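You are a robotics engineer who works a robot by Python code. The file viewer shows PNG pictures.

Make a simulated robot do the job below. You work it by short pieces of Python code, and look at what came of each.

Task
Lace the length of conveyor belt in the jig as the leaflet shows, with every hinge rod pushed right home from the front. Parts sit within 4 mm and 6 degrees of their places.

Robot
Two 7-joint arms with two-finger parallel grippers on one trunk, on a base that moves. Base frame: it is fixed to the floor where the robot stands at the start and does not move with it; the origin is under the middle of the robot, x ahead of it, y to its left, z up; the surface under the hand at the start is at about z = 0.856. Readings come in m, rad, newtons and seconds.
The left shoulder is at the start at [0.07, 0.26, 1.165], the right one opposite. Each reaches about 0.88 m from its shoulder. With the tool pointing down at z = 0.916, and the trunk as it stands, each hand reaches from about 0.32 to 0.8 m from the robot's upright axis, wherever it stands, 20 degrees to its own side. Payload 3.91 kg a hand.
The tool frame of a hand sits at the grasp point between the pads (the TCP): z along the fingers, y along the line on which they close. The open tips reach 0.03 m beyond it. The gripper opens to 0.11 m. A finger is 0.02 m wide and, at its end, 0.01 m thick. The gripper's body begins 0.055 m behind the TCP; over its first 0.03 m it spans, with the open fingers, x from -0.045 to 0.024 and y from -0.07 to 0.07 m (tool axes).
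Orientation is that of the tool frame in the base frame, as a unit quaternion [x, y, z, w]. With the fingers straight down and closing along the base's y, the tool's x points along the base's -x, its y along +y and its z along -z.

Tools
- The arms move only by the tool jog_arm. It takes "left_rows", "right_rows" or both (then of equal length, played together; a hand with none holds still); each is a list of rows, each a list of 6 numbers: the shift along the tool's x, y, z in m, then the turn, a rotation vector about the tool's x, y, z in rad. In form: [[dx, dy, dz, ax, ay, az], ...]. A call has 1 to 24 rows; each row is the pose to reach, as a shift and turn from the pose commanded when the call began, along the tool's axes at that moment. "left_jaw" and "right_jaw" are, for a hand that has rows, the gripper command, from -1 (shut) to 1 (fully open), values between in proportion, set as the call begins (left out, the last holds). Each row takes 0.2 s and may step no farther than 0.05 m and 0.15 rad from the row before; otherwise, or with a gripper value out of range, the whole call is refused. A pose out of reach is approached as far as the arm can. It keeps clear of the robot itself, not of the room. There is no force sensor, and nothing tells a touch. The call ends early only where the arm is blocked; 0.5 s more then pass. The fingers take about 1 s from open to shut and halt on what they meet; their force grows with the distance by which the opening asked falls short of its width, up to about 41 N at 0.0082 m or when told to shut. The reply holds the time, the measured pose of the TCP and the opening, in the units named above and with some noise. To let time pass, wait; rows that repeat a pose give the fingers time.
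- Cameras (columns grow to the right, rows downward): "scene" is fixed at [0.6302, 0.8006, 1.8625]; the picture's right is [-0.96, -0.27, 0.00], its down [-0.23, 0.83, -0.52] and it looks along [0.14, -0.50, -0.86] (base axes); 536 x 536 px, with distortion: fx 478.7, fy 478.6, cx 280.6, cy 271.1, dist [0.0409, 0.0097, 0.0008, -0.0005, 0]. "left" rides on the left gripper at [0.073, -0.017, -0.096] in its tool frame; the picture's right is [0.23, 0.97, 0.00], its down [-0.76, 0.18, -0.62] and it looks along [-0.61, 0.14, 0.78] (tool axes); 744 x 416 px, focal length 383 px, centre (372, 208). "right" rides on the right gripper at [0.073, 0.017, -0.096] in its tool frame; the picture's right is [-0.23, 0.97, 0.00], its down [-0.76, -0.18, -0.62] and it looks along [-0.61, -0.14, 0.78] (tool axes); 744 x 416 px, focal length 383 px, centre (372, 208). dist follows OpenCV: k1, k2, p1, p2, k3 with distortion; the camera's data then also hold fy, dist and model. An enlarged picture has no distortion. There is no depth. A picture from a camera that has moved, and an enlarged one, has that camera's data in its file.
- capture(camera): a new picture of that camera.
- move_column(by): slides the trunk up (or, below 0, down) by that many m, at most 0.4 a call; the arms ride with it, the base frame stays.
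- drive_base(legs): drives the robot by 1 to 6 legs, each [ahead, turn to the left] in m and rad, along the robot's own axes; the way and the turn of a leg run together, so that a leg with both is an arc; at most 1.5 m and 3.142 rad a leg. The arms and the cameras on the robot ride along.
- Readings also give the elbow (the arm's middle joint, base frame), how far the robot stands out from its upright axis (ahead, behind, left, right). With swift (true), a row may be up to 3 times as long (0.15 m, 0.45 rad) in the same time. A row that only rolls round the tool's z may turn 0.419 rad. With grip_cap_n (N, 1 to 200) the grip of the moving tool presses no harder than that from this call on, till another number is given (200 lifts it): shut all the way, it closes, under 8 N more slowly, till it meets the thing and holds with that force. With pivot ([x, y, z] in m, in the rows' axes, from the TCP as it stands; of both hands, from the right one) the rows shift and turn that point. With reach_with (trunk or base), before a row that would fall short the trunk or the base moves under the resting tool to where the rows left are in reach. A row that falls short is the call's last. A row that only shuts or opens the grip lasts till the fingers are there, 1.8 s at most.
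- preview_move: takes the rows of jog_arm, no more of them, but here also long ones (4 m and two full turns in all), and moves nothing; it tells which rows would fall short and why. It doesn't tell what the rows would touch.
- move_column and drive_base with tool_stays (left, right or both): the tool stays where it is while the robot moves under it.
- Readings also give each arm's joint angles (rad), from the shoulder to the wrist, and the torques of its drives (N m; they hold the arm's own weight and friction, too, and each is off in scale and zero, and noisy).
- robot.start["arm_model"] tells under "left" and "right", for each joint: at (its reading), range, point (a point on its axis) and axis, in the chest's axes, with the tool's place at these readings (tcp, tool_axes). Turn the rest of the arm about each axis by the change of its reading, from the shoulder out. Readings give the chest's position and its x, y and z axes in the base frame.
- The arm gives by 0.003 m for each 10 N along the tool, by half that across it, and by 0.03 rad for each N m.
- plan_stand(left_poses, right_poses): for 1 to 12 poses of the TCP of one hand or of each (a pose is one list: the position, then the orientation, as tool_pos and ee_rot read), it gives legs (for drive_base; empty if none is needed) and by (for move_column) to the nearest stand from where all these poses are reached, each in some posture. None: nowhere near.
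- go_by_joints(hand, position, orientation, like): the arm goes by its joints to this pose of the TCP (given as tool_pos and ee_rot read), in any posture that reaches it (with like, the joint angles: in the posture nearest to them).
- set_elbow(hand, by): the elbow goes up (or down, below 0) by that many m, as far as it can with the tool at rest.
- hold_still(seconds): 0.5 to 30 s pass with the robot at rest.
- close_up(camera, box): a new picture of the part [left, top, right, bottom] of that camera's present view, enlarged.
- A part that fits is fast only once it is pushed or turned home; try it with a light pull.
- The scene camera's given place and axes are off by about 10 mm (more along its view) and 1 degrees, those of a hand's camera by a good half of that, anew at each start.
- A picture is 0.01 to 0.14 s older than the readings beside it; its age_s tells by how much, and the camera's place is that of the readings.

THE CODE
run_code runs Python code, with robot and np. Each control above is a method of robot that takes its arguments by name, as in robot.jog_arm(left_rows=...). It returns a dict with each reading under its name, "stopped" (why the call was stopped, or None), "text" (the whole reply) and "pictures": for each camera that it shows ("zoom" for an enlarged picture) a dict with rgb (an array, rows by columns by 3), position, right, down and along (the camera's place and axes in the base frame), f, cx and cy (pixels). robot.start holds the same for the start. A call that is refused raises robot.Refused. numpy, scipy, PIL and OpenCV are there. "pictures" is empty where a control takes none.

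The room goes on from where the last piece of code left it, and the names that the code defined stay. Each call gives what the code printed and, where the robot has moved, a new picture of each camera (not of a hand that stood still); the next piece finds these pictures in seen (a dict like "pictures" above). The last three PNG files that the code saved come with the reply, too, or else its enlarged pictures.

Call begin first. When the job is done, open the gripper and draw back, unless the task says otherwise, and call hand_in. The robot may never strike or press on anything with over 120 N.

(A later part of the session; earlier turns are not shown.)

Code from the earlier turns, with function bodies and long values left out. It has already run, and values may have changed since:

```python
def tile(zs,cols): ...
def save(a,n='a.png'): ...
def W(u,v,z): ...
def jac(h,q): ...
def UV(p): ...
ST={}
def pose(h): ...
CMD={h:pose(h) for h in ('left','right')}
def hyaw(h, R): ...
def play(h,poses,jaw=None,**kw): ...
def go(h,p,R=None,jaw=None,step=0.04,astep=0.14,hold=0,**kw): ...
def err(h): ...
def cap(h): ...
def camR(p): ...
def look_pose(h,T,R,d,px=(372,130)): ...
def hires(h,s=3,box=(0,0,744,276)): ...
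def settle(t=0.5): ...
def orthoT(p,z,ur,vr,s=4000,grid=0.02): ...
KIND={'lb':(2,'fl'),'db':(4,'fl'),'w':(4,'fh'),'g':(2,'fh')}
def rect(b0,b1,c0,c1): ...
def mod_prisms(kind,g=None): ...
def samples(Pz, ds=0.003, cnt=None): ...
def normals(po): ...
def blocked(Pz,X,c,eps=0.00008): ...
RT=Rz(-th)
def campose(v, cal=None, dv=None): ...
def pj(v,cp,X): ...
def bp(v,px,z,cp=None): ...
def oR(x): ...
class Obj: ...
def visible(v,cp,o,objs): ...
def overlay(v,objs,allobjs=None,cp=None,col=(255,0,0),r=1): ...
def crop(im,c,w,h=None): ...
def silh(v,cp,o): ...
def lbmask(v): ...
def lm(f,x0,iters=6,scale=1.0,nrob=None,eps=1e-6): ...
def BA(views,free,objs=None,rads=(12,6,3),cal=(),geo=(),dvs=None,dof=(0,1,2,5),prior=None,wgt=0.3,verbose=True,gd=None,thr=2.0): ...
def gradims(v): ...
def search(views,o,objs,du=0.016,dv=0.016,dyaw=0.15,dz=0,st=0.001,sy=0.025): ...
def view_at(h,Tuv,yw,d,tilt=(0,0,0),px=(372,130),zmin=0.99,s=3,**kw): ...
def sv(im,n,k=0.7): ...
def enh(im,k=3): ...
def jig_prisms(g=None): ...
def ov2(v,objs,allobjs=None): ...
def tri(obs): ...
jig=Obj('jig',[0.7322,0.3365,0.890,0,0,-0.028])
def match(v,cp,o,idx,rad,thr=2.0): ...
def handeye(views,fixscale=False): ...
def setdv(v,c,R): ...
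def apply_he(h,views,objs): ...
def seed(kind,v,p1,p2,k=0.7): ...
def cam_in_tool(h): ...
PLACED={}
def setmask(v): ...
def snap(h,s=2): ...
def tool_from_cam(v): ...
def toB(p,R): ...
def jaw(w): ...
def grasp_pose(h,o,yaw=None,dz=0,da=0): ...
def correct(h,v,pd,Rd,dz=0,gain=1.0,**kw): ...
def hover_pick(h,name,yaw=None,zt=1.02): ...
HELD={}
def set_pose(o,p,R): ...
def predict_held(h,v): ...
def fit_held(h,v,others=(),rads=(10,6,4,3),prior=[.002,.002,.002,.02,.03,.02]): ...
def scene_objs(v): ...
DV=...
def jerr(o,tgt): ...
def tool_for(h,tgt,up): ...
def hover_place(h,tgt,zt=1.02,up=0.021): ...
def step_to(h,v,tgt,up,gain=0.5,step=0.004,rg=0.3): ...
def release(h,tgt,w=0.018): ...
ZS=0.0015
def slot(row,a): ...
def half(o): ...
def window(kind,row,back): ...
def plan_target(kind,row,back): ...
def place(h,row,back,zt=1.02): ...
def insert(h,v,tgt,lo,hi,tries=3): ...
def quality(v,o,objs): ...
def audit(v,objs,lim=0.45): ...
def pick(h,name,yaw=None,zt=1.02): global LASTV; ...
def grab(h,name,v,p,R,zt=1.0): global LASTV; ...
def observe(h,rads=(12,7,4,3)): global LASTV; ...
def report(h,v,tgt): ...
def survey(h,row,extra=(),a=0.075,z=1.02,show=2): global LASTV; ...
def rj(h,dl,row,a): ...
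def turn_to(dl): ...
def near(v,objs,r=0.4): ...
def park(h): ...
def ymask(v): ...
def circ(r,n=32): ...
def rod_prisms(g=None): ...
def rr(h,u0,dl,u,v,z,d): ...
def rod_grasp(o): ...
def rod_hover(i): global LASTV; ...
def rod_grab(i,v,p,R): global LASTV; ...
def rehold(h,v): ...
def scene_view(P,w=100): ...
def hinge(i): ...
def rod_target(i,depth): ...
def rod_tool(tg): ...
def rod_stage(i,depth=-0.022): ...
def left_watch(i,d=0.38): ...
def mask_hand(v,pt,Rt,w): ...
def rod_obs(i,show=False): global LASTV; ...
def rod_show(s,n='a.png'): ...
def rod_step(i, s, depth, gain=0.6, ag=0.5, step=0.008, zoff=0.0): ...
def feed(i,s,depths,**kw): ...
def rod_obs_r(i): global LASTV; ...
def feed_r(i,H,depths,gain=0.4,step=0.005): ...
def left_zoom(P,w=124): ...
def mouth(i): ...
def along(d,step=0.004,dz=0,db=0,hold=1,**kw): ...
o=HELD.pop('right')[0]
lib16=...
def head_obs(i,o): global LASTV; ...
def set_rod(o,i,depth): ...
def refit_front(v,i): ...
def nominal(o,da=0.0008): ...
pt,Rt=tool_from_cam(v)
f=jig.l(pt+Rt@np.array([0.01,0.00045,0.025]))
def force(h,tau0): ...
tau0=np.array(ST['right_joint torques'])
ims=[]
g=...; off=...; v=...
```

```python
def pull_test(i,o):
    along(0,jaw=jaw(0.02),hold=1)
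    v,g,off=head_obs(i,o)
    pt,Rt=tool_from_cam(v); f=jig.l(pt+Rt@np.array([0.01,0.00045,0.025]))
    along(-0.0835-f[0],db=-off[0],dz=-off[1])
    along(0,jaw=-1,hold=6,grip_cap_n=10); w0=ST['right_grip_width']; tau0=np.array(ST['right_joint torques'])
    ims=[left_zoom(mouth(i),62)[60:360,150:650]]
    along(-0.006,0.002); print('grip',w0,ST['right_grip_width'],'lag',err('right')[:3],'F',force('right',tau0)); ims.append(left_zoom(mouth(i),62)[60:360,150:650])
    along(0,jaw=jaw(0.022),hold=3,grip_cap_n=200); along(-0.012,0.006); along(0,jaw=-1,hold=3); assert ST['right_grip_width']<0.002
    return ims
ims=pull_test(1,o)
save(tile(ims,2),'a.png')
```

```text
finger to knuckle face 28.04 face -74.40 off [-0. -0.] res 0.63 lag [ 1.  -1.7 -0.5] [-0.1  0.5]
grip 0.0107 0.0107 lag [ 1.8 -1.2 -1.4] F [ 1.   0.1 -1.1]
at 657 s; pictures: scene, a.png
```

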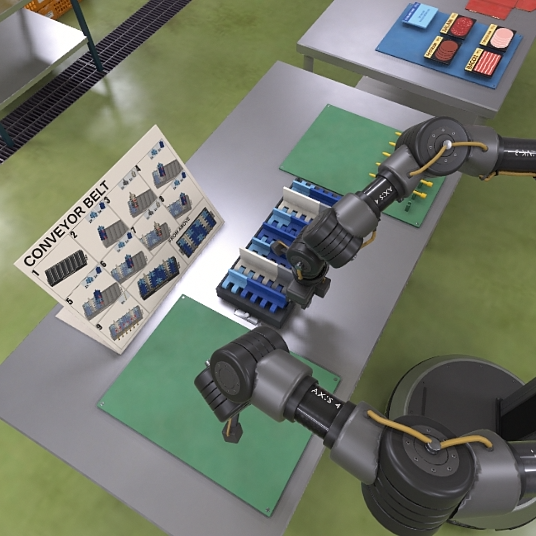

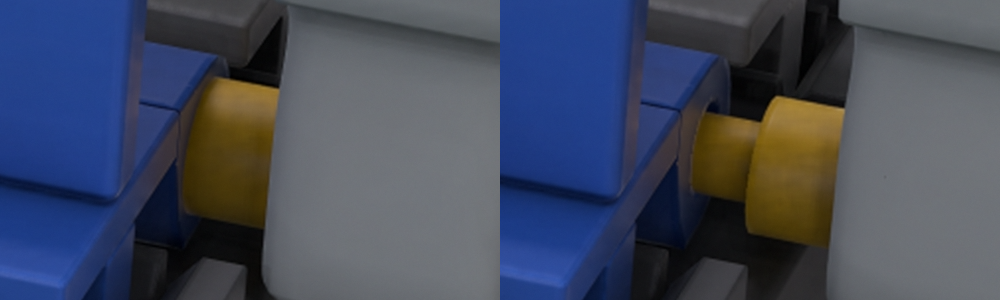

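```python
v,g,off=head_obs(1,o); tau0=np.array(ST['right_joint torques'])
along(g-0.0115,db=-off[0]*0.7,dz=-off[1]*0.7); ims=[]; tot=0
for dd in (0.007,0.004,0.003,0.003):
    along(dd,0.002); tot+=dd; settle(); F=force('right',tau0); print('F',F,err('right'))
    if F[0]>29: break
ims.append(left_zoom(mouth(1),62)[60:360,150:650])
along(-tot-0.017,0.004)
ims+=pull_test(1,o)
save(tile(ims,3),'a.png')
```

```text
finger to knuckle face 27.20 face -74.52 off [-0.6  0.1] res 0.67 lag [ 0.9 -0.4 -0.7] [0.  0.4]
F [13.7  2.7 -2. ] [-6.5 -1.5 -0.9 -1.9 14.9  1. ]
F [18.1  1.9 -1.5] [-10.2  -1.3  -0.8  -0.4  19.    3. ]
F [26.3  3.8 -2.1] [-13.2  -0.5  -0.   -3.   24.8   3. ]
F [29.5  2.3 -0.4] [-15.9  -0.4   0.1  -3.8  32.8   3. ]
finger to knuckle face 28.02 face -74.54 off [ 0.2 -0.4] res 0.68 lag [ 1.  -0.9 -1.2] [-0.   0.4]
grip 0.0108 0.0108 lag [ 1.   0.  -1.3] F [ 1.9  2.9 -3.4]
at 676 s; pictures: scene, a.png
```

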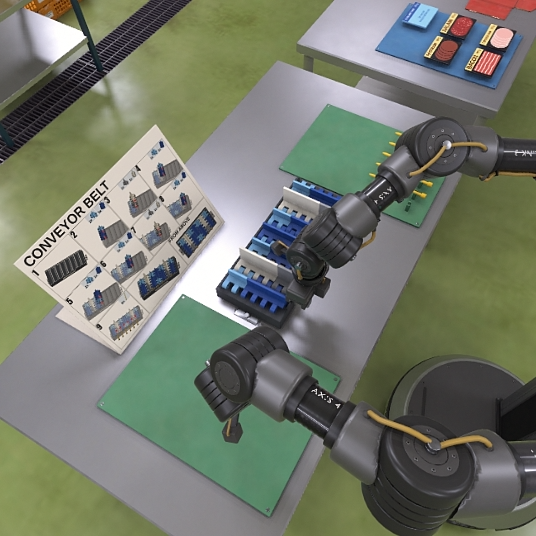

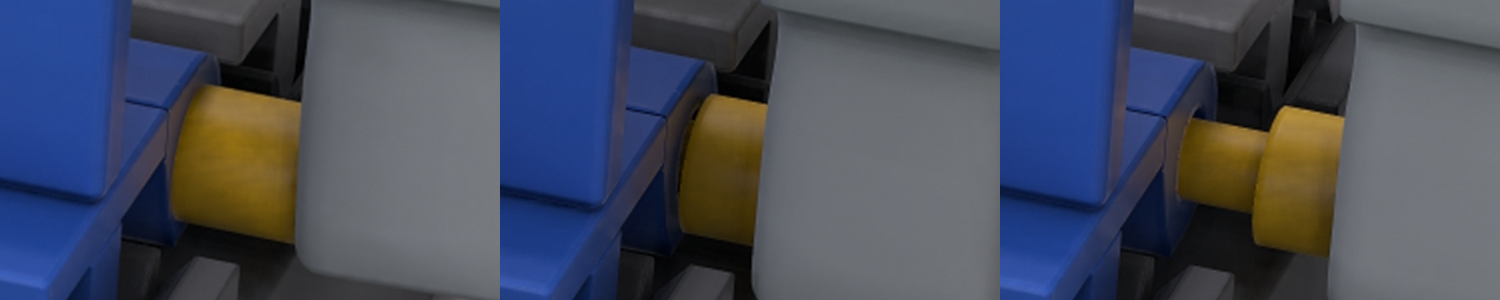

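```python
def push_home(i,o,over=0.005):
    v,g,off=head_obs(i,o); tau0=np.array(ST['right_joint torques'])
    along(g-0.0115,db=-off[0]*0.7,dz=-off[1]*0.7); set_rod(o,i,0.151)
    along(over,0.002,hold=2); print('push F',force('right',tau0),'lag',err('right')[:3])
    along(-over-0.003,0.002); along(-0.025,0.01)
    return left_zoom(mouth(i),80)
im=push_home(1,o)
along(-0.02,dz=0.0); along(0,dz=0.07,step=0.03)
def fetch_rod(k,i):
    pc=CMD['right'][0].copy(); pc[2]=1.0; go('right',pc)
    q=UV(pc); go('right',W(0.52,q[1],1.0))
    v,p,R=rod_hover(k); v=rod_grab(k,v,p,R)
    left_watch(i); rod_stage(i)
    s=rod_obs(i); return s
s=fetch_rod(1,2)
save(im,'b.png'); rod_show(s)
```

```text
finger to knuckle face 27.20 face -74.40 off [-0.2  0.3] res 0.65 lag [ 1.  -1.9  0.4] [-0.2  0.5]
push F [8.4 3.2 0.1] lag [-4.8 -1.5 -0.8]
n 252 median px 0.39 inl 0.88
hover err [-0.7 -0.5 -1.5] [1.3 1.1 1.4] dv [-0.6 -0.2  0.4 -0.3  0.2 -0.1] q 0.96 [ 2.12  1.06 -2.21  2.41 -1.28  0.07 -0.02]
grip 0.0104
rod in hand [12.5  0.5 25.3] dir [1000.    -4.    -0.6]
q 0.98
left at [0.6022 0.634  1.0289]
depth -23.3 tip [1.88 0.54] head [0.77 0.53] | right cam: tip [-23.6   0.3  -0.5] head [-0.7 -0.1] in hand [12.4  0.4 25.5] res [0.9  0.56 0.3 ] q [0.95, 0.93]
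at 703 s; pictures: scene, right, left, b.png, a.png
```

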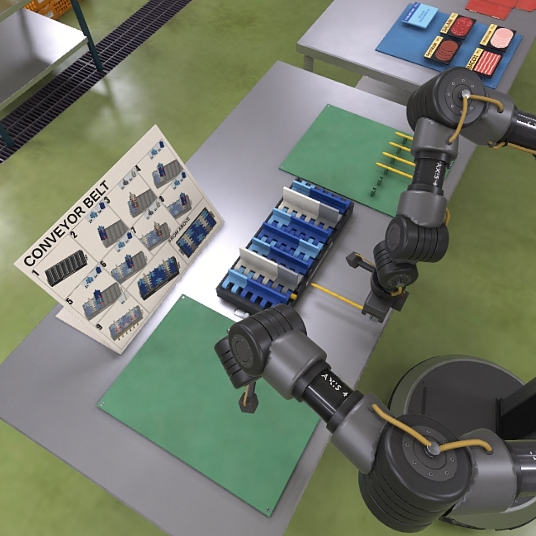

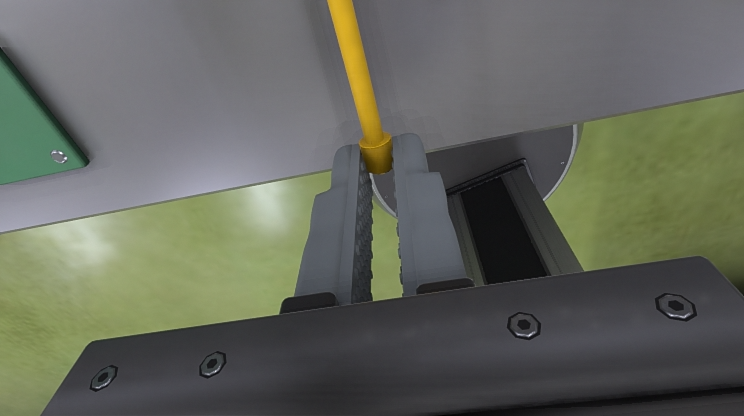

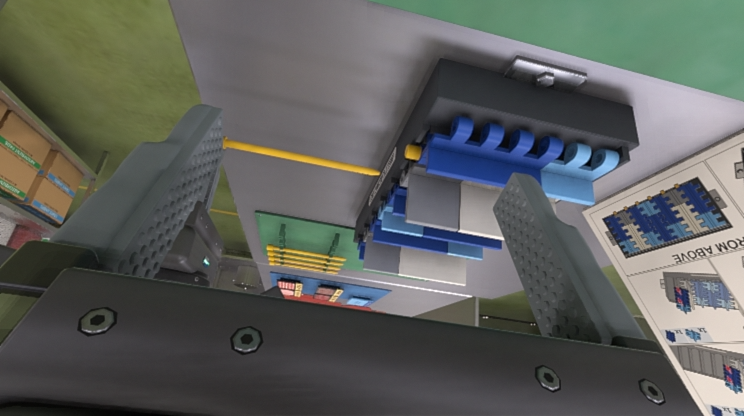

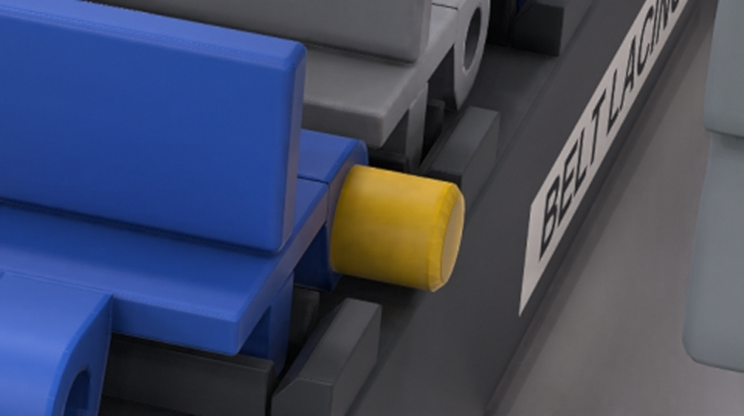

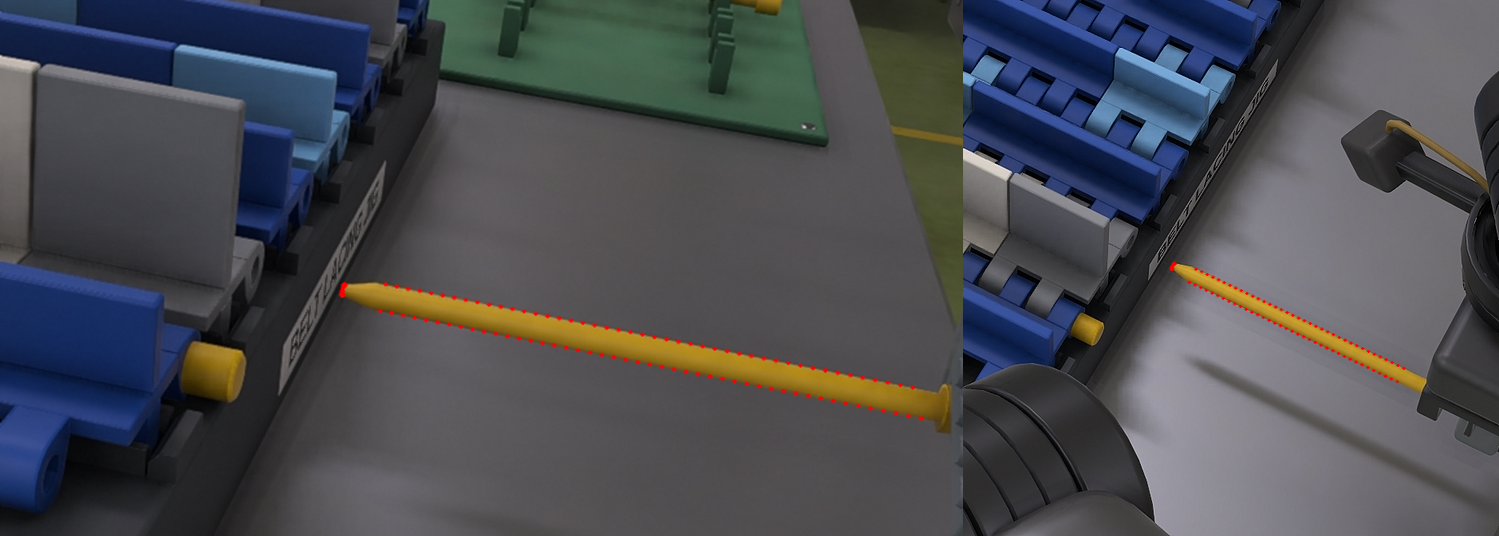

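```python
def lace(i,s):
    for n in range(4):
        s=rod_step(i,s,-0.004,gain=0.7,ag=0.6)
        if np.abs(s['tip'][1:]).max()<0.0008 and np.abs(s['head'][1:]).max()<0.001: break
    assert np.abs(s['tip'][1:]).max()<0.0013 and min(q or 0 for q in s['q'])>0.6
    for d,g,ag in [(0.008,.5,.3),(0.02,.4,.3),(0.035,.4,.2),(0.052,.3,0),(0.07,.3,0),(0.09,.2,0)]:
        ih=s['inhand'][0]
        if None in s['q']: g=ag=0
        s=rod_step(i,s,d,gain=g,ag=ag,step=0.005,zoff=-0.0001)
        assert d-s['tip'][0]<0.003 and abs(s['inhand'][0]-ih)<0.0015 and np.abs(s['head'][1:]).max()<0.003,'check feed'
    v,H=feed_r(i,s['head']*[1,0,0],[0.108,0.124,0.137],gain=0.2)
    assert H[0]>0.134
    along(0,jaw=jaw(0.022),hold=2); assert ST['right_grip_width']>0.019
    o=HELD.pop('right')[0]; PLACED[o.name]=o
    along(-0.018,0.01); along(0,jaw=-1,hold=3); assert ST['right_grip_width']<0.002
    im=push_home(i,o)
    l=[p for p in PLACED.values() if p.kind in KIND and abs(jig.l(p.x[:3])[1]-hinge(i)[0])<0.03]
    for p in l: nominal(p,0.0012 if jig.l(p.x[:3])[0]<0 else 0.0008)
    return im
im=lace(2,s); save(im,'b.png')
```

```text
depth -3.4 tip [-1.3  -0.83] head [-0.68 -0.68] | right cam: tip [-2.9 -1.8 -2.1] head [-1.2 -1.4] in hand [12.5  0.4 25.5] res [0.86 0.57 0.29] q [0.96, 0.95]
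depth -4.7 tip [-0.7 -1.1] head [-0.22 -0.91] | right cam: tip [-4.5 -2.2 -1.4] head [-1.7 -0.7] in hand [12.5  0.5 25.5] res [0.84 0.55 0.29] q [0.97, 0.95]
depth -3.0 tip [-0.79 -0.38] head [-0.52 -0.44] | right cam: tip [-3.4 -2.2 -1.5] head [-2. -1.] in hand [12.5  0.4 25.5] res [0.87 0.55 0.27] q [0.96, 0.95]
depth 7.3 tip [-1.17 -0.15] head [-0.47  0.13] | right cam: tip [ 7.7 -2.2  0.5] head [-1.7  1. ] in hand [12.5  0.4 25.5] res [0.87 0.61 0.27] q [1.0, 1.0]
depth 21.0 tip [0.25 0.62] head [0.09 0.07] | right cam: tip [21.   1.2  0.6] head [0.3 0.3] in hand [12.4  0.5 25.5] res [0.8  0.55 0.22] q [0.97, 1.0]
depth 34.0 tip [0.22 0.68] head [-0.05  0.34] | right cam: tip [34.1  0.   1.1] head [-0.7  1.2] in hand [12.5  0.5 25.5] res [0.8  0.65 0.24] q [0.97, 1.0]
depth 51.9 tip [0.61 0.55] head [-0.41 -0.54] | right cam: tip [51.9 -1.1  0.2] head [-1.6 -0.4] in hand [12.6  0.5 25.5] res [0.84 0.72 0.25] q [0.94, 1.0]
depth 70.3 tip [0.91 0.82] head [0.12 0.07] | right cam: tip [70.5 -0.2  0.8] head [-0.5  0.5] in hand [12.7  0.5 25.5] res [0.83 0.71 0.23] q [0.73, None]
depth 91.0 tip [0.4  1.12] head [-0.65  0.09] | right cam: tip [91.2  0.1  0.6] head [-0.8  0.1] in hand [12.6  0.5 25.5] res [0.83 0.76 0.19] q [1.0, None]
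depth/head [107.23  -0.41   1.23] in hand [12.8  0.6 25.3] res 0.73 dv [-1.1  0.5  0.8] lag [-1.2 -2.  -0.2]
depth/head [123.28  -0.33   1.09] in hand [12.7  0.6 25.3] res 0.5 dv [-0.2  0.1  0.4] lag [-1.4 -0.7 -0.4]
depth/head [136.86  -0.39   0.04] in hand [12.7  0.5 25.3] res 0.66 dv [0.1 0.3 1.4] lag [-0.  -1.8 -0.9]
finger to knuckle face 34.22 face -74.29 off [-0.3 -0.9] res 0.72 lag [ 0.3 -1.  -1.7] [-0.2  0.3]
push F [10.7  3.5  0.8] lag [-4.9 -1.5 -0.8]
at 732 s; pictures: scene, right, b.png
```

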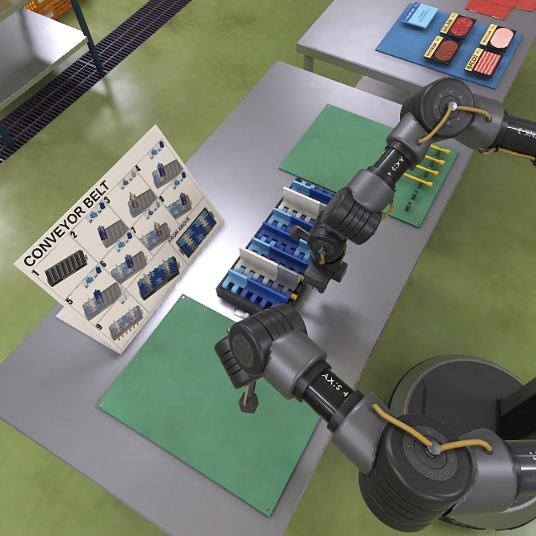

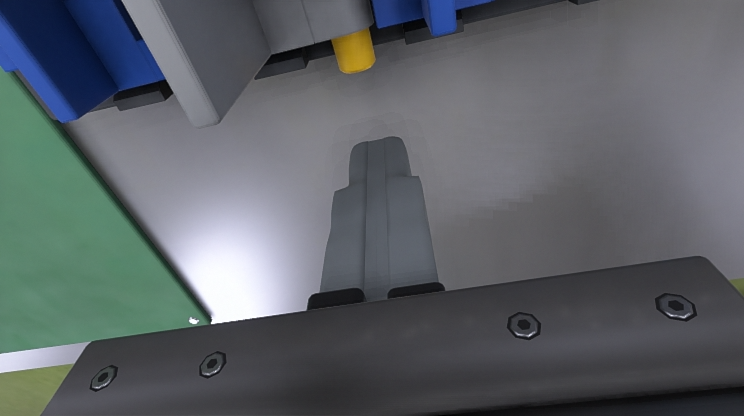

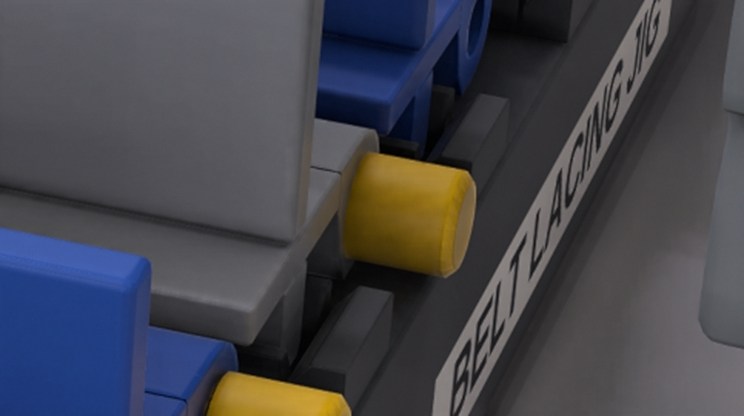

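```python
along(-0.02); along(0,dz=0.07,step=0.03)
s=fetch_rod(2,3); rod_show(s)
im=lace(3,s); save(im,'b.png')
```

```text
n 252 median px 0.39 inl 0.85
hover err [-1.1 -1.3  0.3] [ 4.1 -0.6 -0.3] dv [ 0.6  0.6  0.3 -0.1 -0.2 -0.1] q 0.99 [ 2.23  1.2  -2.3   2.38 -1.34  0.08 -0.18]
grip 0.0105
rod in hand [11.   0.4 25. ] dir [1000.    -0.9   -0.4]
q 0.98
left at [0.6011 0.5833 1.029 ]
depth -22.7 tip [-1.57  0.21] head [-1.92  0.65] | right cam: tip [-22.1  -1.8   0. ] head [-2.3  0.2] in hand [10.9  0.4 25.1] res [0.91 0.54 0.25] q [0.96, 0.96]
depth -3.6 tip [ 0.05 -0.48] head [-0.2  -0.12] | right cam: tip [-3.8  0.2 -1.2] head [-0.2 -1.1] in hand [10.9  0.4 25.1] res [0.89 0.54 0.27] q [0.96, 0.95]
depth 8.0 tip [ 0.23 -0.16] head [0.06 0.14] | right cam: tip [ 8.   0.8 -2.1] head [ 0.6 -1.9] in hand [10.9  0.4 25.1] res [0.91 0.54 0.21] q [1.0, 1.0]
depth 21.2 tip [0.19 0.12] head [-0.1   0.43] | right cam: tip [21.1  0.3  0.2] head [-0.2  0.1] in hand [10.9  0.4 25.1] res [0.88 0.48 0.22] q [1.0, 1.0]
depth 33.7 tip [0.31 0.66] head [0.64 1.23] | right cam: tip [33.6  1.4  0.6] head [1.4 0.6] in hand [10.9  0.4 25.2] res [0.88 0.48 0.2 ] q [1.0, 1.0]
depth 50.5 tip [0.31 0.04] head [-0.61 -0.46] | right cam: tip [50.6 -1.1 -1.7] head [-1.4 -1.5] in hand [11.   0.3 25.1] res [0.9  0.53 0.2 ] q [1.0, 1.0]
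depth 70.4 tip [0.78 0.33] head [0.56 0.16] | right cam: tip [70.5  0.5 -0.3] head [ 0.5 -0. ] in hand [11.   0.4 25.1] res [0.89 0.54 0.19] q [1.0, None]
depth 91.3 tip [0.34 0.07] head [ 0.14 -0.38] | right cam: tip [91.5  0.  -1.9] head [ 0.1 -1.6] in hand [11.1  0.4 25. ] res [0.9  0.57 0.27] q [1.0, None]
depth/head [107.38   0.68  -0.27] in hand [11.2  0.4 25. ] res 0.81 dv [-0.  -0.   0.2] lag [-0.3 -0.7 -1.5]
depth/head [124.08   0.93  -0.88] in hand [11.2  0.4 25. ] res 0.66 dv [-0.5  0.3  1.2] lag [ 0.8 -0.3 -0.4]
depth/head [136.77   0.31  -0.91] in hand [11.1  0.4 25. ] res 0.57 dv [-0.8 -1.   1.1] lag [ 1.8  0.7 -0.1]
finger to knuckle face 33.44 face -74.24 off [ 0.4 -0. ] res 0.55 lag [ 0.2 -0.7  0.4] [-0.1  0.4]
push F [8.8 1.2 0.2] lag [-4.3 -1.7 -0.3]
at 779 s; pictures: scene, right, left, a.png, b.png
```

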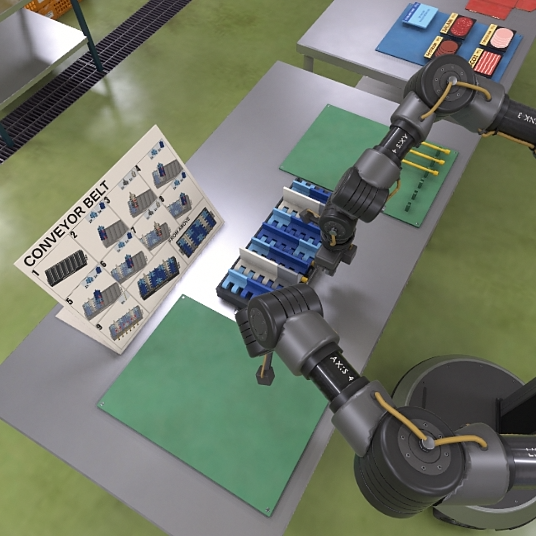

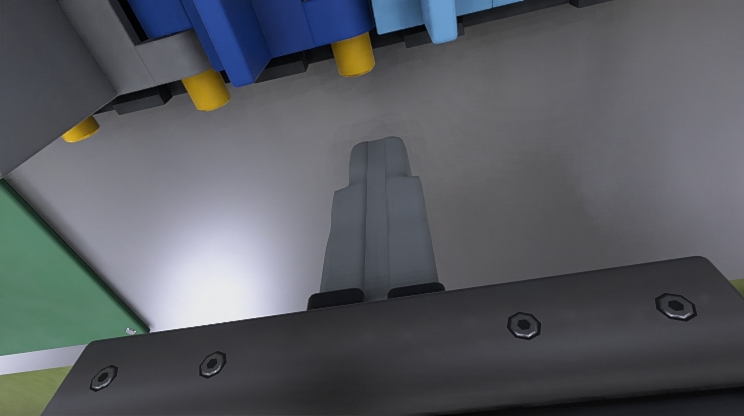

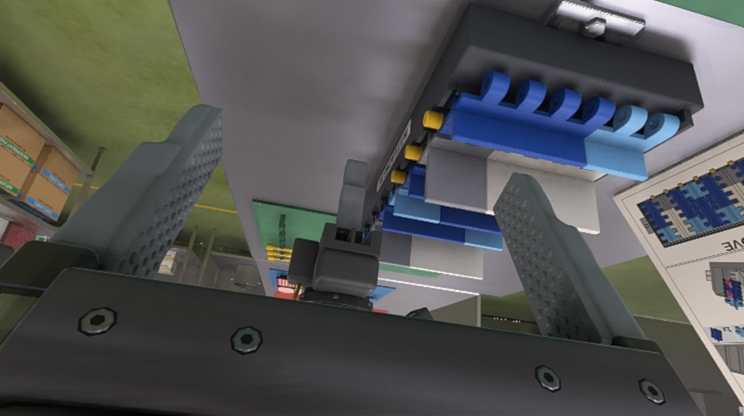

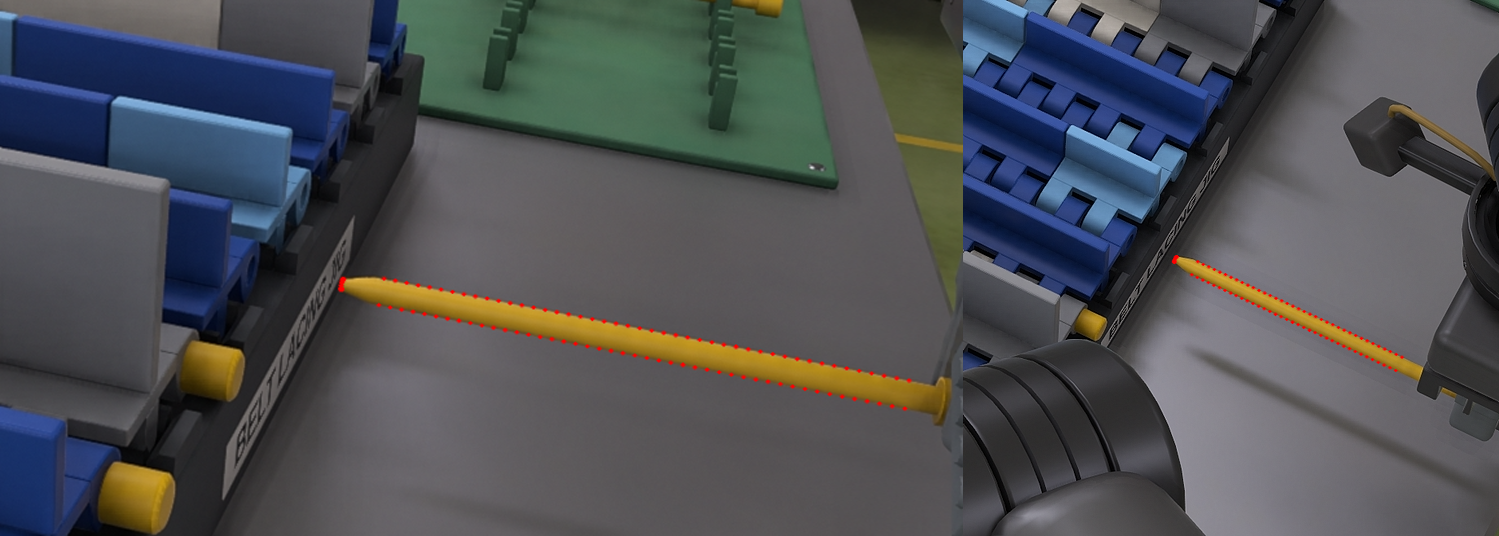

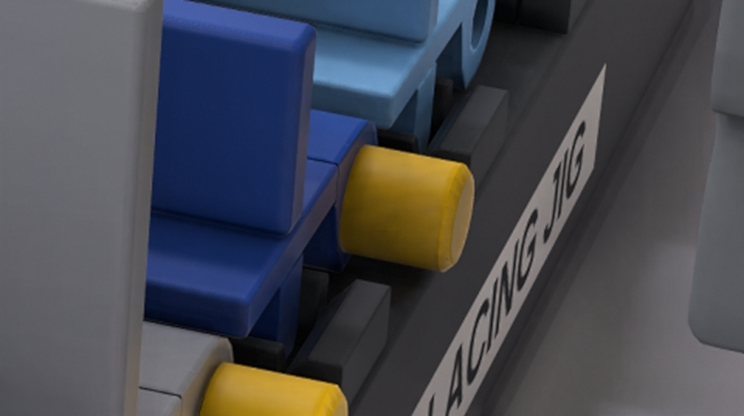

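```python
along(-0.02); along(0,dz=0.07,step=0.03)
s=fetch_rod(3,4); rod_show(s)
im=lace(4,s); save(im,'b.png')
```

```text
n 211 median px 0.39 inl 0.86
hover err [-0.6 -0.4 -1. ] [ 3.3 -0.6  0.3] dv [-1.7  0.7  0.4  0.1  0.6 -0.4] q 0.97 [ 2.4   1.31 -2.47  2.33 -1.38  0.08 -0.36]
grip 0.01
rod in hand [11.4  0.3 25. ] dir [1000.    -3.2   -0. ]
q 0.95
left at [0.5999 0.5326 1.0291]
depth -21.8 tip [0.79 0.52] head [0.19 0.59] | right cam: tip [-22.7   0.4   0.1] head [-0.1  0.1] in hand [11.3  0.3 25.1] res [0.81 0.48 0.27] q [0.95, 0.97]
depth -4.3 tip [-0.33 -0.56] head [-0.89 -0.57] | right cam: tip [-4.5 -0.8 -1.5] head [-1.2 -1.5] in hand [11.3  0.3 25.1] res [0.85 0.48 0.25] q [0.96, 0.97]
depth 7.2 tip [-1.34 -0.14] head [-0.34  0.06] | right cam: tip [ 7.1 -1.3 -0.2] head [-0.6  0. ] in hand [11.3  0.4 25.1] res [0.79 0.44 0.25] q [1.0, 1.0]
depth 19.0 tip [-0.91  0.32] head [-0.37  0.32] | right cam: tip [18.9 -1.2  0.3] head [-0.9  0.4] in hand [11.3  0.3 25.1] res [0.8  0.5  0.23] q [1.0, 1.0]
depth 37.2 tip [-0.68 -0.53] head [ 0.12 -0.5 ] | right cam: tip [37.1 -1.6 -0.5] head [-0.6 -0.3] in hand [11.3  0.4 25.2] res [0.78 0.56 0.25] q [1.0, 1.0]
depth 51.3 tip [ 0.51 -0.51] head [ 0.26 -0.57] | right cam: tip [51.5  0.  -1.2] head [ 0.2 -1. ] in hand [11.6  0.4 25.1] res [0.8  0.52 0.22] q [1.0, 1.0]
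depth 69.8 tip [ 0.84 -0.24] head [ 0.7  -0.59] | right cam: tip [70.  -0.3 -0.8] head [ 0.2 -0.6] in hand [11.5  0.4 25.1] res [0.91 0.49 0.23] q [1.0, 0.96]
depth 89.9 tip [ 0.16 -0.25] head [-0.02 -0.67] | right cam: tip [90.1  0.1 -2.9] head [ 0.5 -2.5] in hand [11.6  0.4 25.1] res [0.9  0.6  0.19] q [1.0, None]
depth/head [108.46   0.46   0.17] in hand [11.6  0.5 25.1] res 0.94 dv [-0.8 -0.2  0.6] lag [-0.5  0.5 -1.8]
depth/head [124.81   0.49  -0.31] in hand [11.6  0.4 25.1] res 0.63 dv [-0.9  0.3 -0. ] lag [ 1.5  0.5 -1.3]
depth/head [135.98  -0.01   0.22] in hand [11.6  0.4 25. ] res 0.63 dv [-0.1  0.6  0.7] lag [ 1.3 -0.3 -0.9]
finger to knuckle face 34.87 face -74.35 off [0.1 0.4] res 0.51 lag [ 0.5 -0.3 -1. ] [-0.2  0.4]
push F [11.   0.   0.8] lag [-4.4 -1.4 -1. ]
at 828 s; pictures: scene, right, left, a.png, b.png
```

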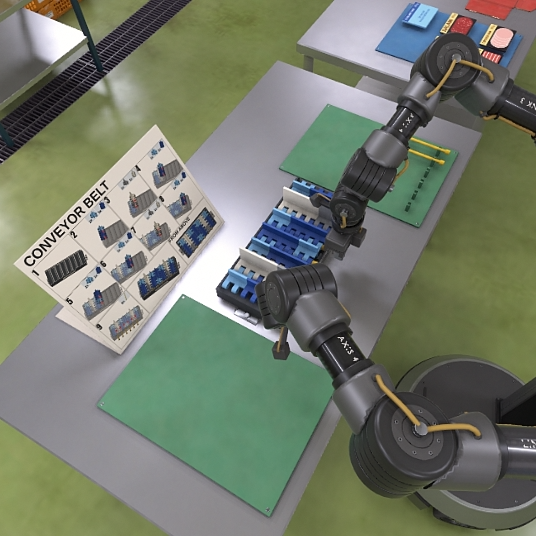

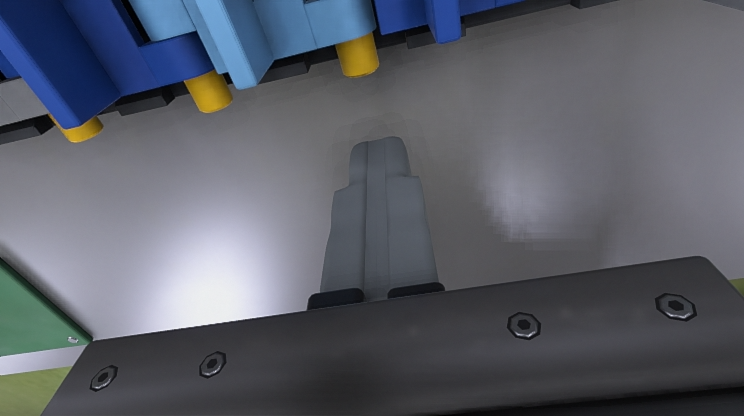

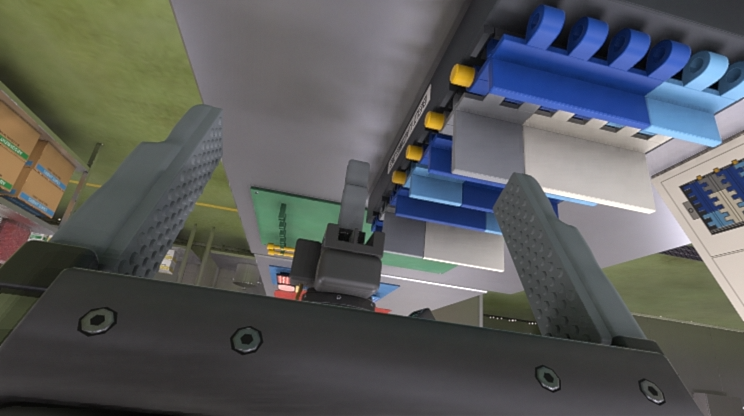

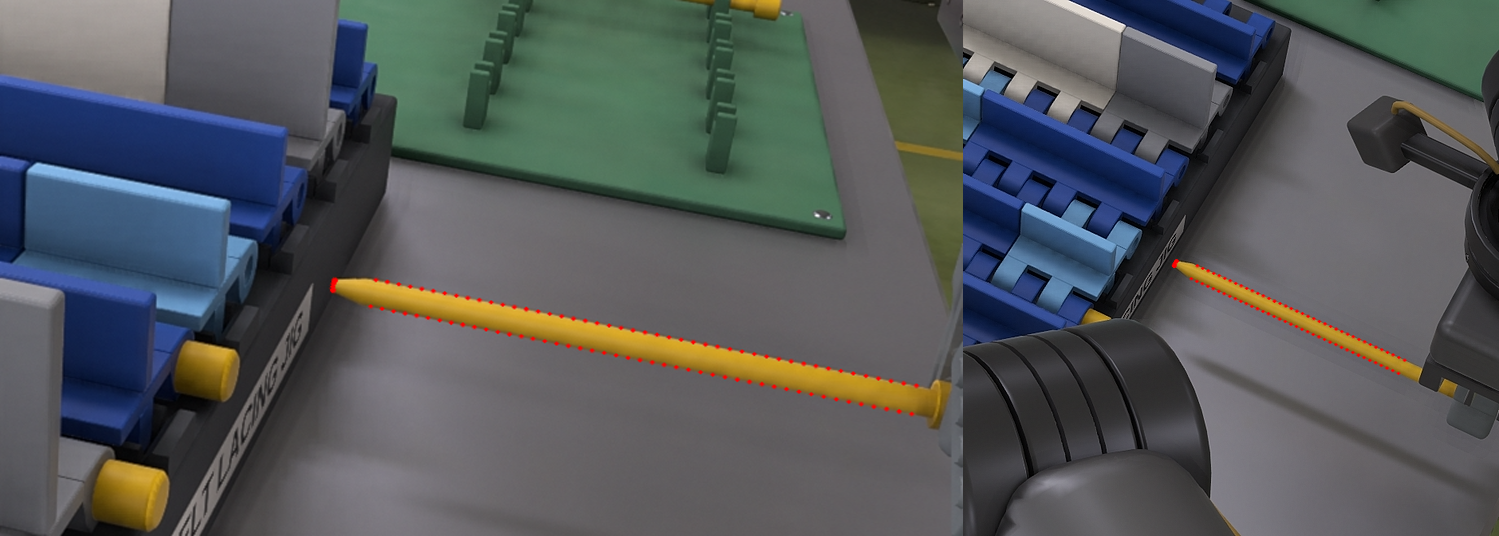

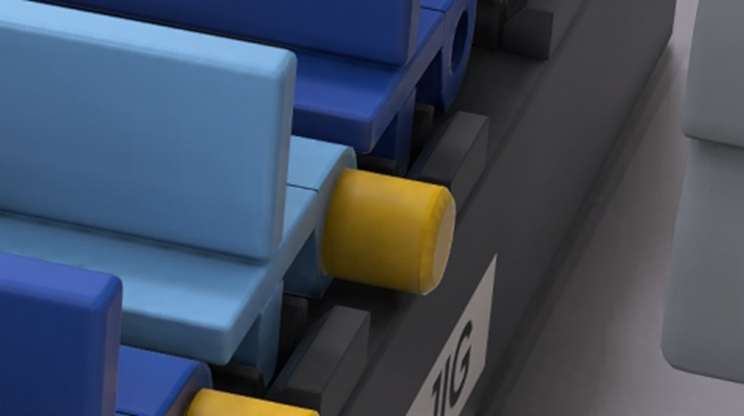

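```python
def fetch_rod(k,i):
    pc=CMD['right'][0].copy(); pc[2]=1.0; go('right',pc)
    q=UV(pc); go('right',W(0.52,q[1],1.0))
    v,p,R=rod_hover(k); v=rod_grab(k,v,p,R)
    left_watch(i,0.38+0.035*(i-4)); rod_stage(i)
    s=rod_obs(i); return s
along(-0.02); along(0,dz=0.07,step=0.03)
s=fetch_rod(4,5); rod_show(s)
im=lace(5,s); save(im,'b.png')
```

```text
n 135 median px 0.34 inl 0.9
hover err [ 0.7 40.3 -1.9] [ 1.8 -1.5 -1.1] dv [-0.5  1.  -0.3  0.4  0.1 -0.2] q 0.95 [ 2.39  1.33 -2.47  2.31 -1.38  0.07 -0.38]
grip 0.0103
rod in hand [10.4  0.4 24.8] dir [1000.    -2.2    0.2]
q 0.93
left at [0.5953 0.5124 1.0458]
depth -11.1 tip [ 43.27 -30.14] head [ 43.17 -30.62] | right cam: tip [-11.1  42.8 -31.7] head [ 42.9 -31.3] in hand [10.2  0.3 24.9] res [0.84 0.33 0.28] q [0.95, 0.61]
depth -7.3 tip [12.2  -9.24] head [12.93 -8.61] | right cam: tip [ -6.6  11.8 -10.6] head [12.4 -8.9] in hand [10.   0.5 24.8] res [0.85 0.34 0.26] q [0.96, 0.95]
depth -7.1 tip [10.49 -8.33] head [ 6.05 -2.9 ] | right cam: tip [-5.7  9.4 -5.9] head [ 5.5 -3.2] in hand [10.1  0.3 24.8] res [0.8  0.34 0.26] q [0.96, 0.95]
depth -7.1 tip [ 3.56 -2.75] head [ 1.14 -2.13] | right cam: tip [-6.7  5.7 -0.7] head [ 0.1 -0.7] in hand [10.2 -0.1 24.7] res [0.84 0.32 1.02] q [0.29, 0.24]
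depth -1.5 tip [ 5.13 -0.58] head [2.06 0.09] | right cam: tip [-4.7  4.   1.2] head [0.4 1.3] in hand [10.2 -0.3 24.7] res [0.84 0.35 1.21] q [0.3, 0.24]
Traceback (most recent call last):
  File "code74", line 10, in <module>
    im=lace(5,s); save(im,'b.png')
  File "code71", line 6, in lace
    assert np.abs(s['tip'][1:]).max()<0.0013 and min(q or 0 for q in s['q'])>0.6
           ^^^^^^^^^^^^^^^^^^^^^^^^^^^^^^^^^^^^^^^^^^^^^^^^^^^^^^^^^^^^^^^^^^^^^
AssertionError
at 856 s; pictures: scene, right, left, a.png
```

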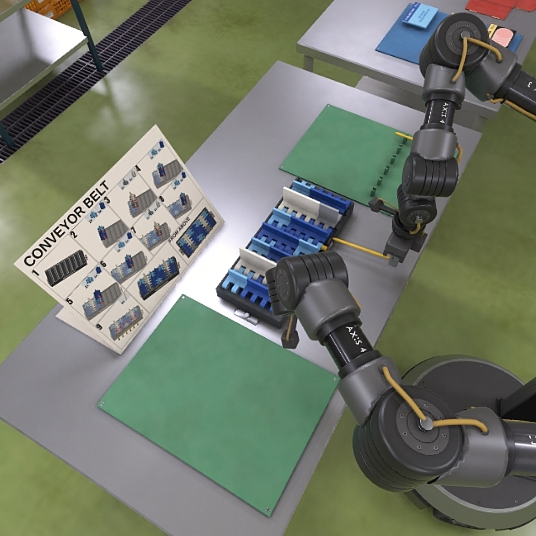

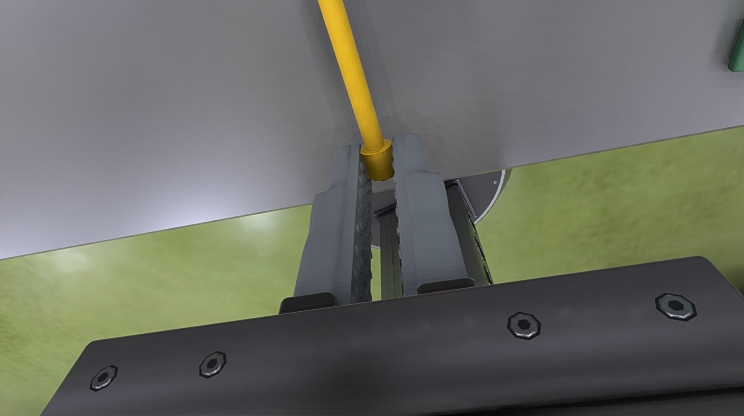

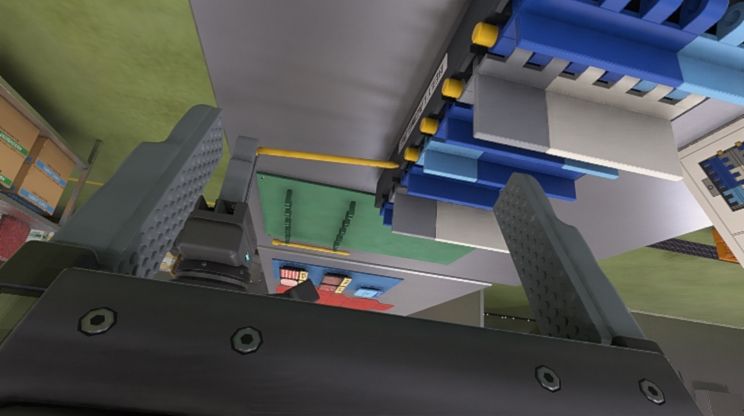

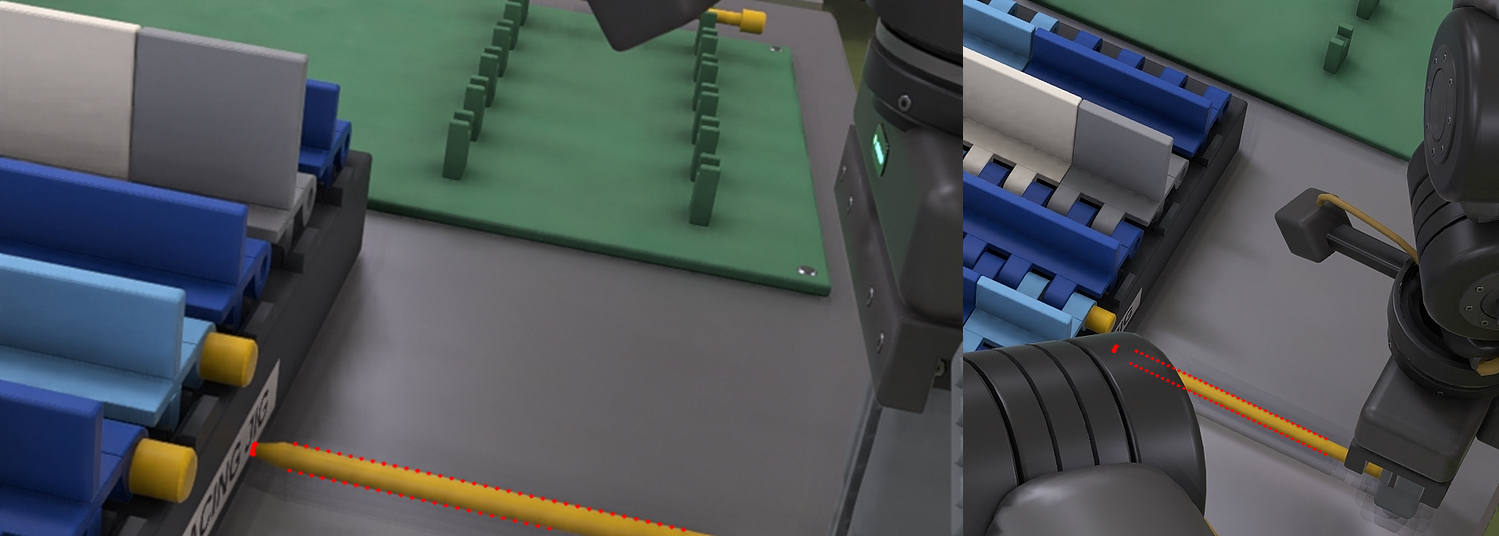

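```python
print('before',err('right'),force('right',np.array(ST['right_joint torques'])))
along(-0.02,0.005); settle(); print('after',err('right'),ST['right_grip_width'],ST['right_joint angles'])
CMD['right']=pose('right')
h='right'; o=HELD[h][0]
vr=hires(h,2,(186,0,558,208)); setmask(vr); predict_held(h,vr); pt,Rt=tool_from_cam(vr)
vl=hires('left',3,(220,110,468,248)); setmask(vl); vl['dv']=DV['lw']
b,z=hinge(5); vsn=scene_view(jig.w(np.array([-0.15,b-0.01,z])),110)
objs=[jig]+[p for p in PLACED.values() if abs(jig.l(p.x[:3])[1]-b)<0.2]
rod_show(dict(views=(vl,vsn,vr),objs=objs,o=o)); sv(overlay(vr,[o]),'b.png',1)
```

```text
before [  1.7  43.3 -31.1  -1.5  26.8  27.7] [0. 0. 0.]
after [ 13.7  42.4 -30.8  -3.4   6.5  -0.4] 0.0104 [1.906, 0.302, -2.065, 2.213, -1.086, 0.021, 0.572]
at 858 s; pictures: scene, right, left, a.png, b.png
```

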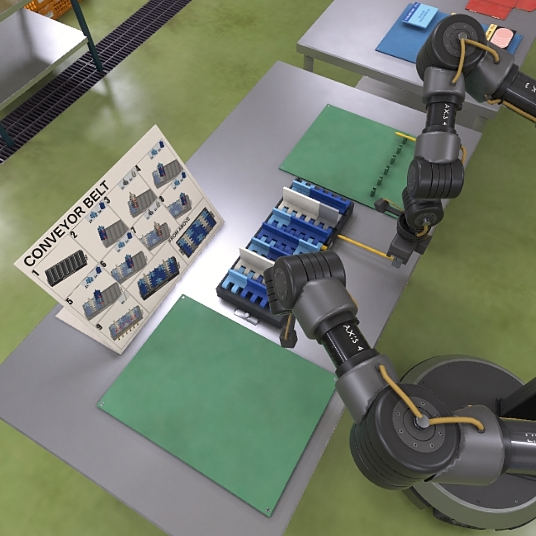

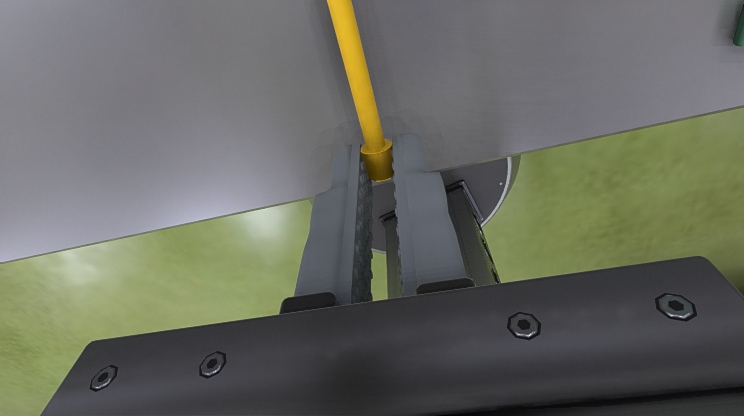

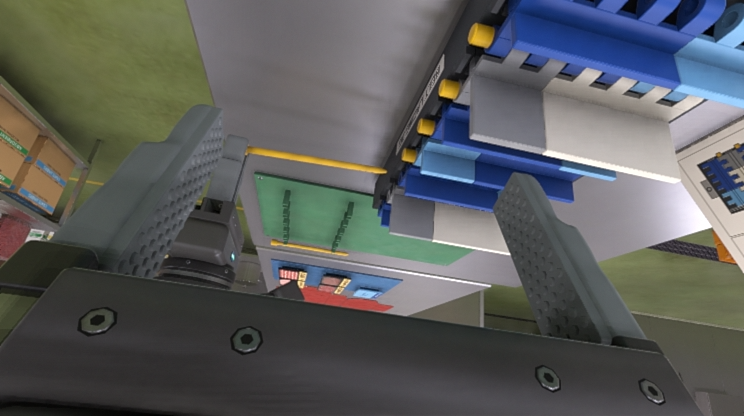

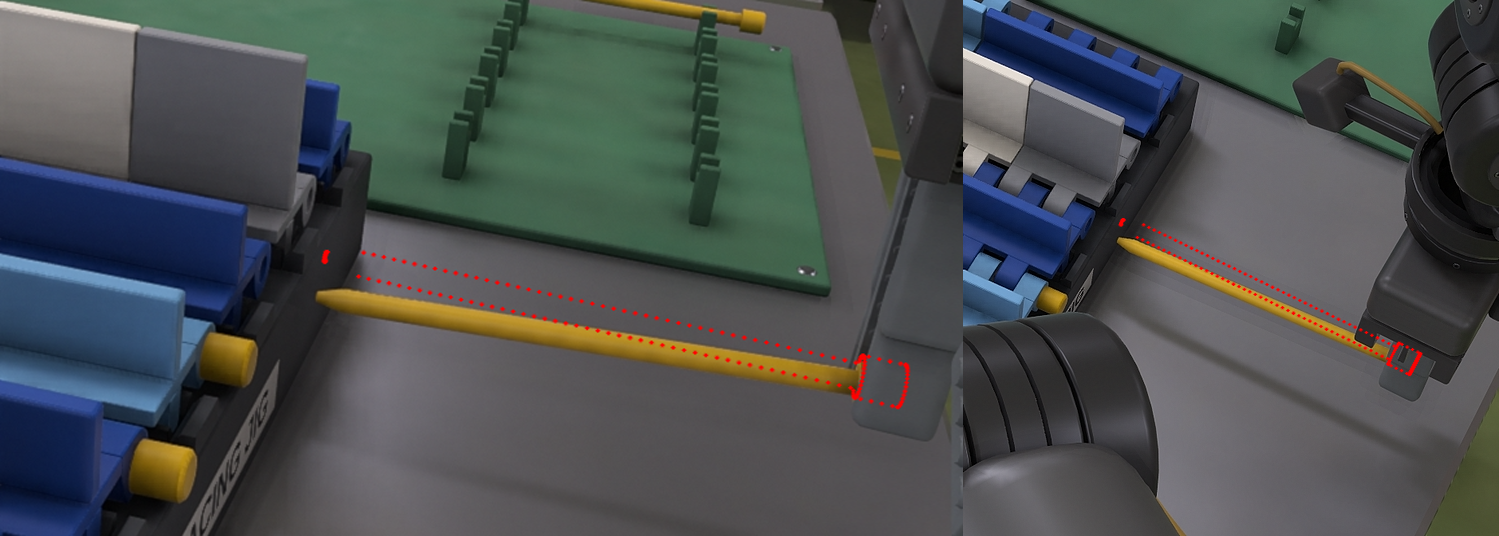

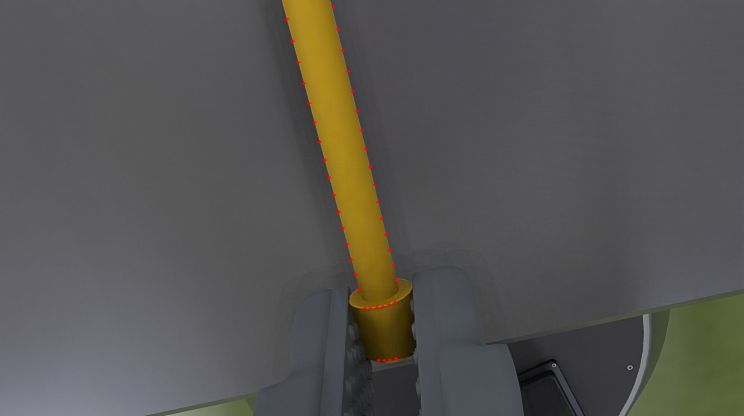

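```python
for v in (vl,vsn): mask_hand(v,pt,Rt,0.011)
o.nofit=True; BA([vl],[],objs+[o],rads=(10,6,3),dvs=(0.001,0.0015)); o.nofit=False
X,rs=tri([(vl,(743-318/536*414*1.0,413-296/536*414)),(vsn,(1118-963,241))]); print(X,rs)
d=X-o.x[:3]; o.x[3:]=[0,-np.arcsin(d[2]/np.linalg.norm(d)),np.arctan2(d[1],d[0])]; print(o.x,np.linalg.norm(d))
BA([vl,vsn],[o],objs+[o],rads=(10,6,3),dof=(0,1,2,4,5),prior=[.002,.002,.002,.02,.02,.02]); print(o.x,[quality(v,o,objs+[o]) for v in (vl,vsn)])
HELD[h]=(o,np.array([0.0102,0.0004,0.0247]),Rt.T@oR(o.x)); print(HELD[h][2][:,0])
_play=play
def play(h,poses,jaw=None,**kw):
    r=_play(h,poses,jaw,**kw); e=err(h)
    if np.linalg.norm(e[1:3])>6 or abs(e[0])>9:
        print('OFF',e,r['text'][:300]); settle(); CMD[h]=pose(h); raise RuntimeError('fell short')
    return r
p,R=rod_tool(rod_target(5,-0.022)); go(h,*toB(p,R),step=0.004,astep=0.03,hold=1)
s=rod_obs(5); rod_show(s)
```

```text
n 762 median px 0.79 inl 0.59
[0.6417 0.2562 0.8922] [array([-0.3, -0.1]), array([-0.2, -0.1])]
[ 0.4932  0.259   0.9002  0.      0.0544 -0.0187] 0.1487201853955591
n 198 median px 0.24 inl 0.96
[ 0.4928  0.2602  0.899   0.      0.0491 -0.0316] [0.98, 0.98]
[ 0.9976 -0.0181  0.0667]
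depth -23.8 tip [-0.32 -1.25] head [-0.12 -1.23] | right cam: tip [-24.   -2.1  -2. ] head [-1.4 -2.1] in hand [10.   0.5 24.8] res [0.82 0.35 0.29] q [0.96, 0.98]
at 859 s; pictures: scene, right, a.png
```

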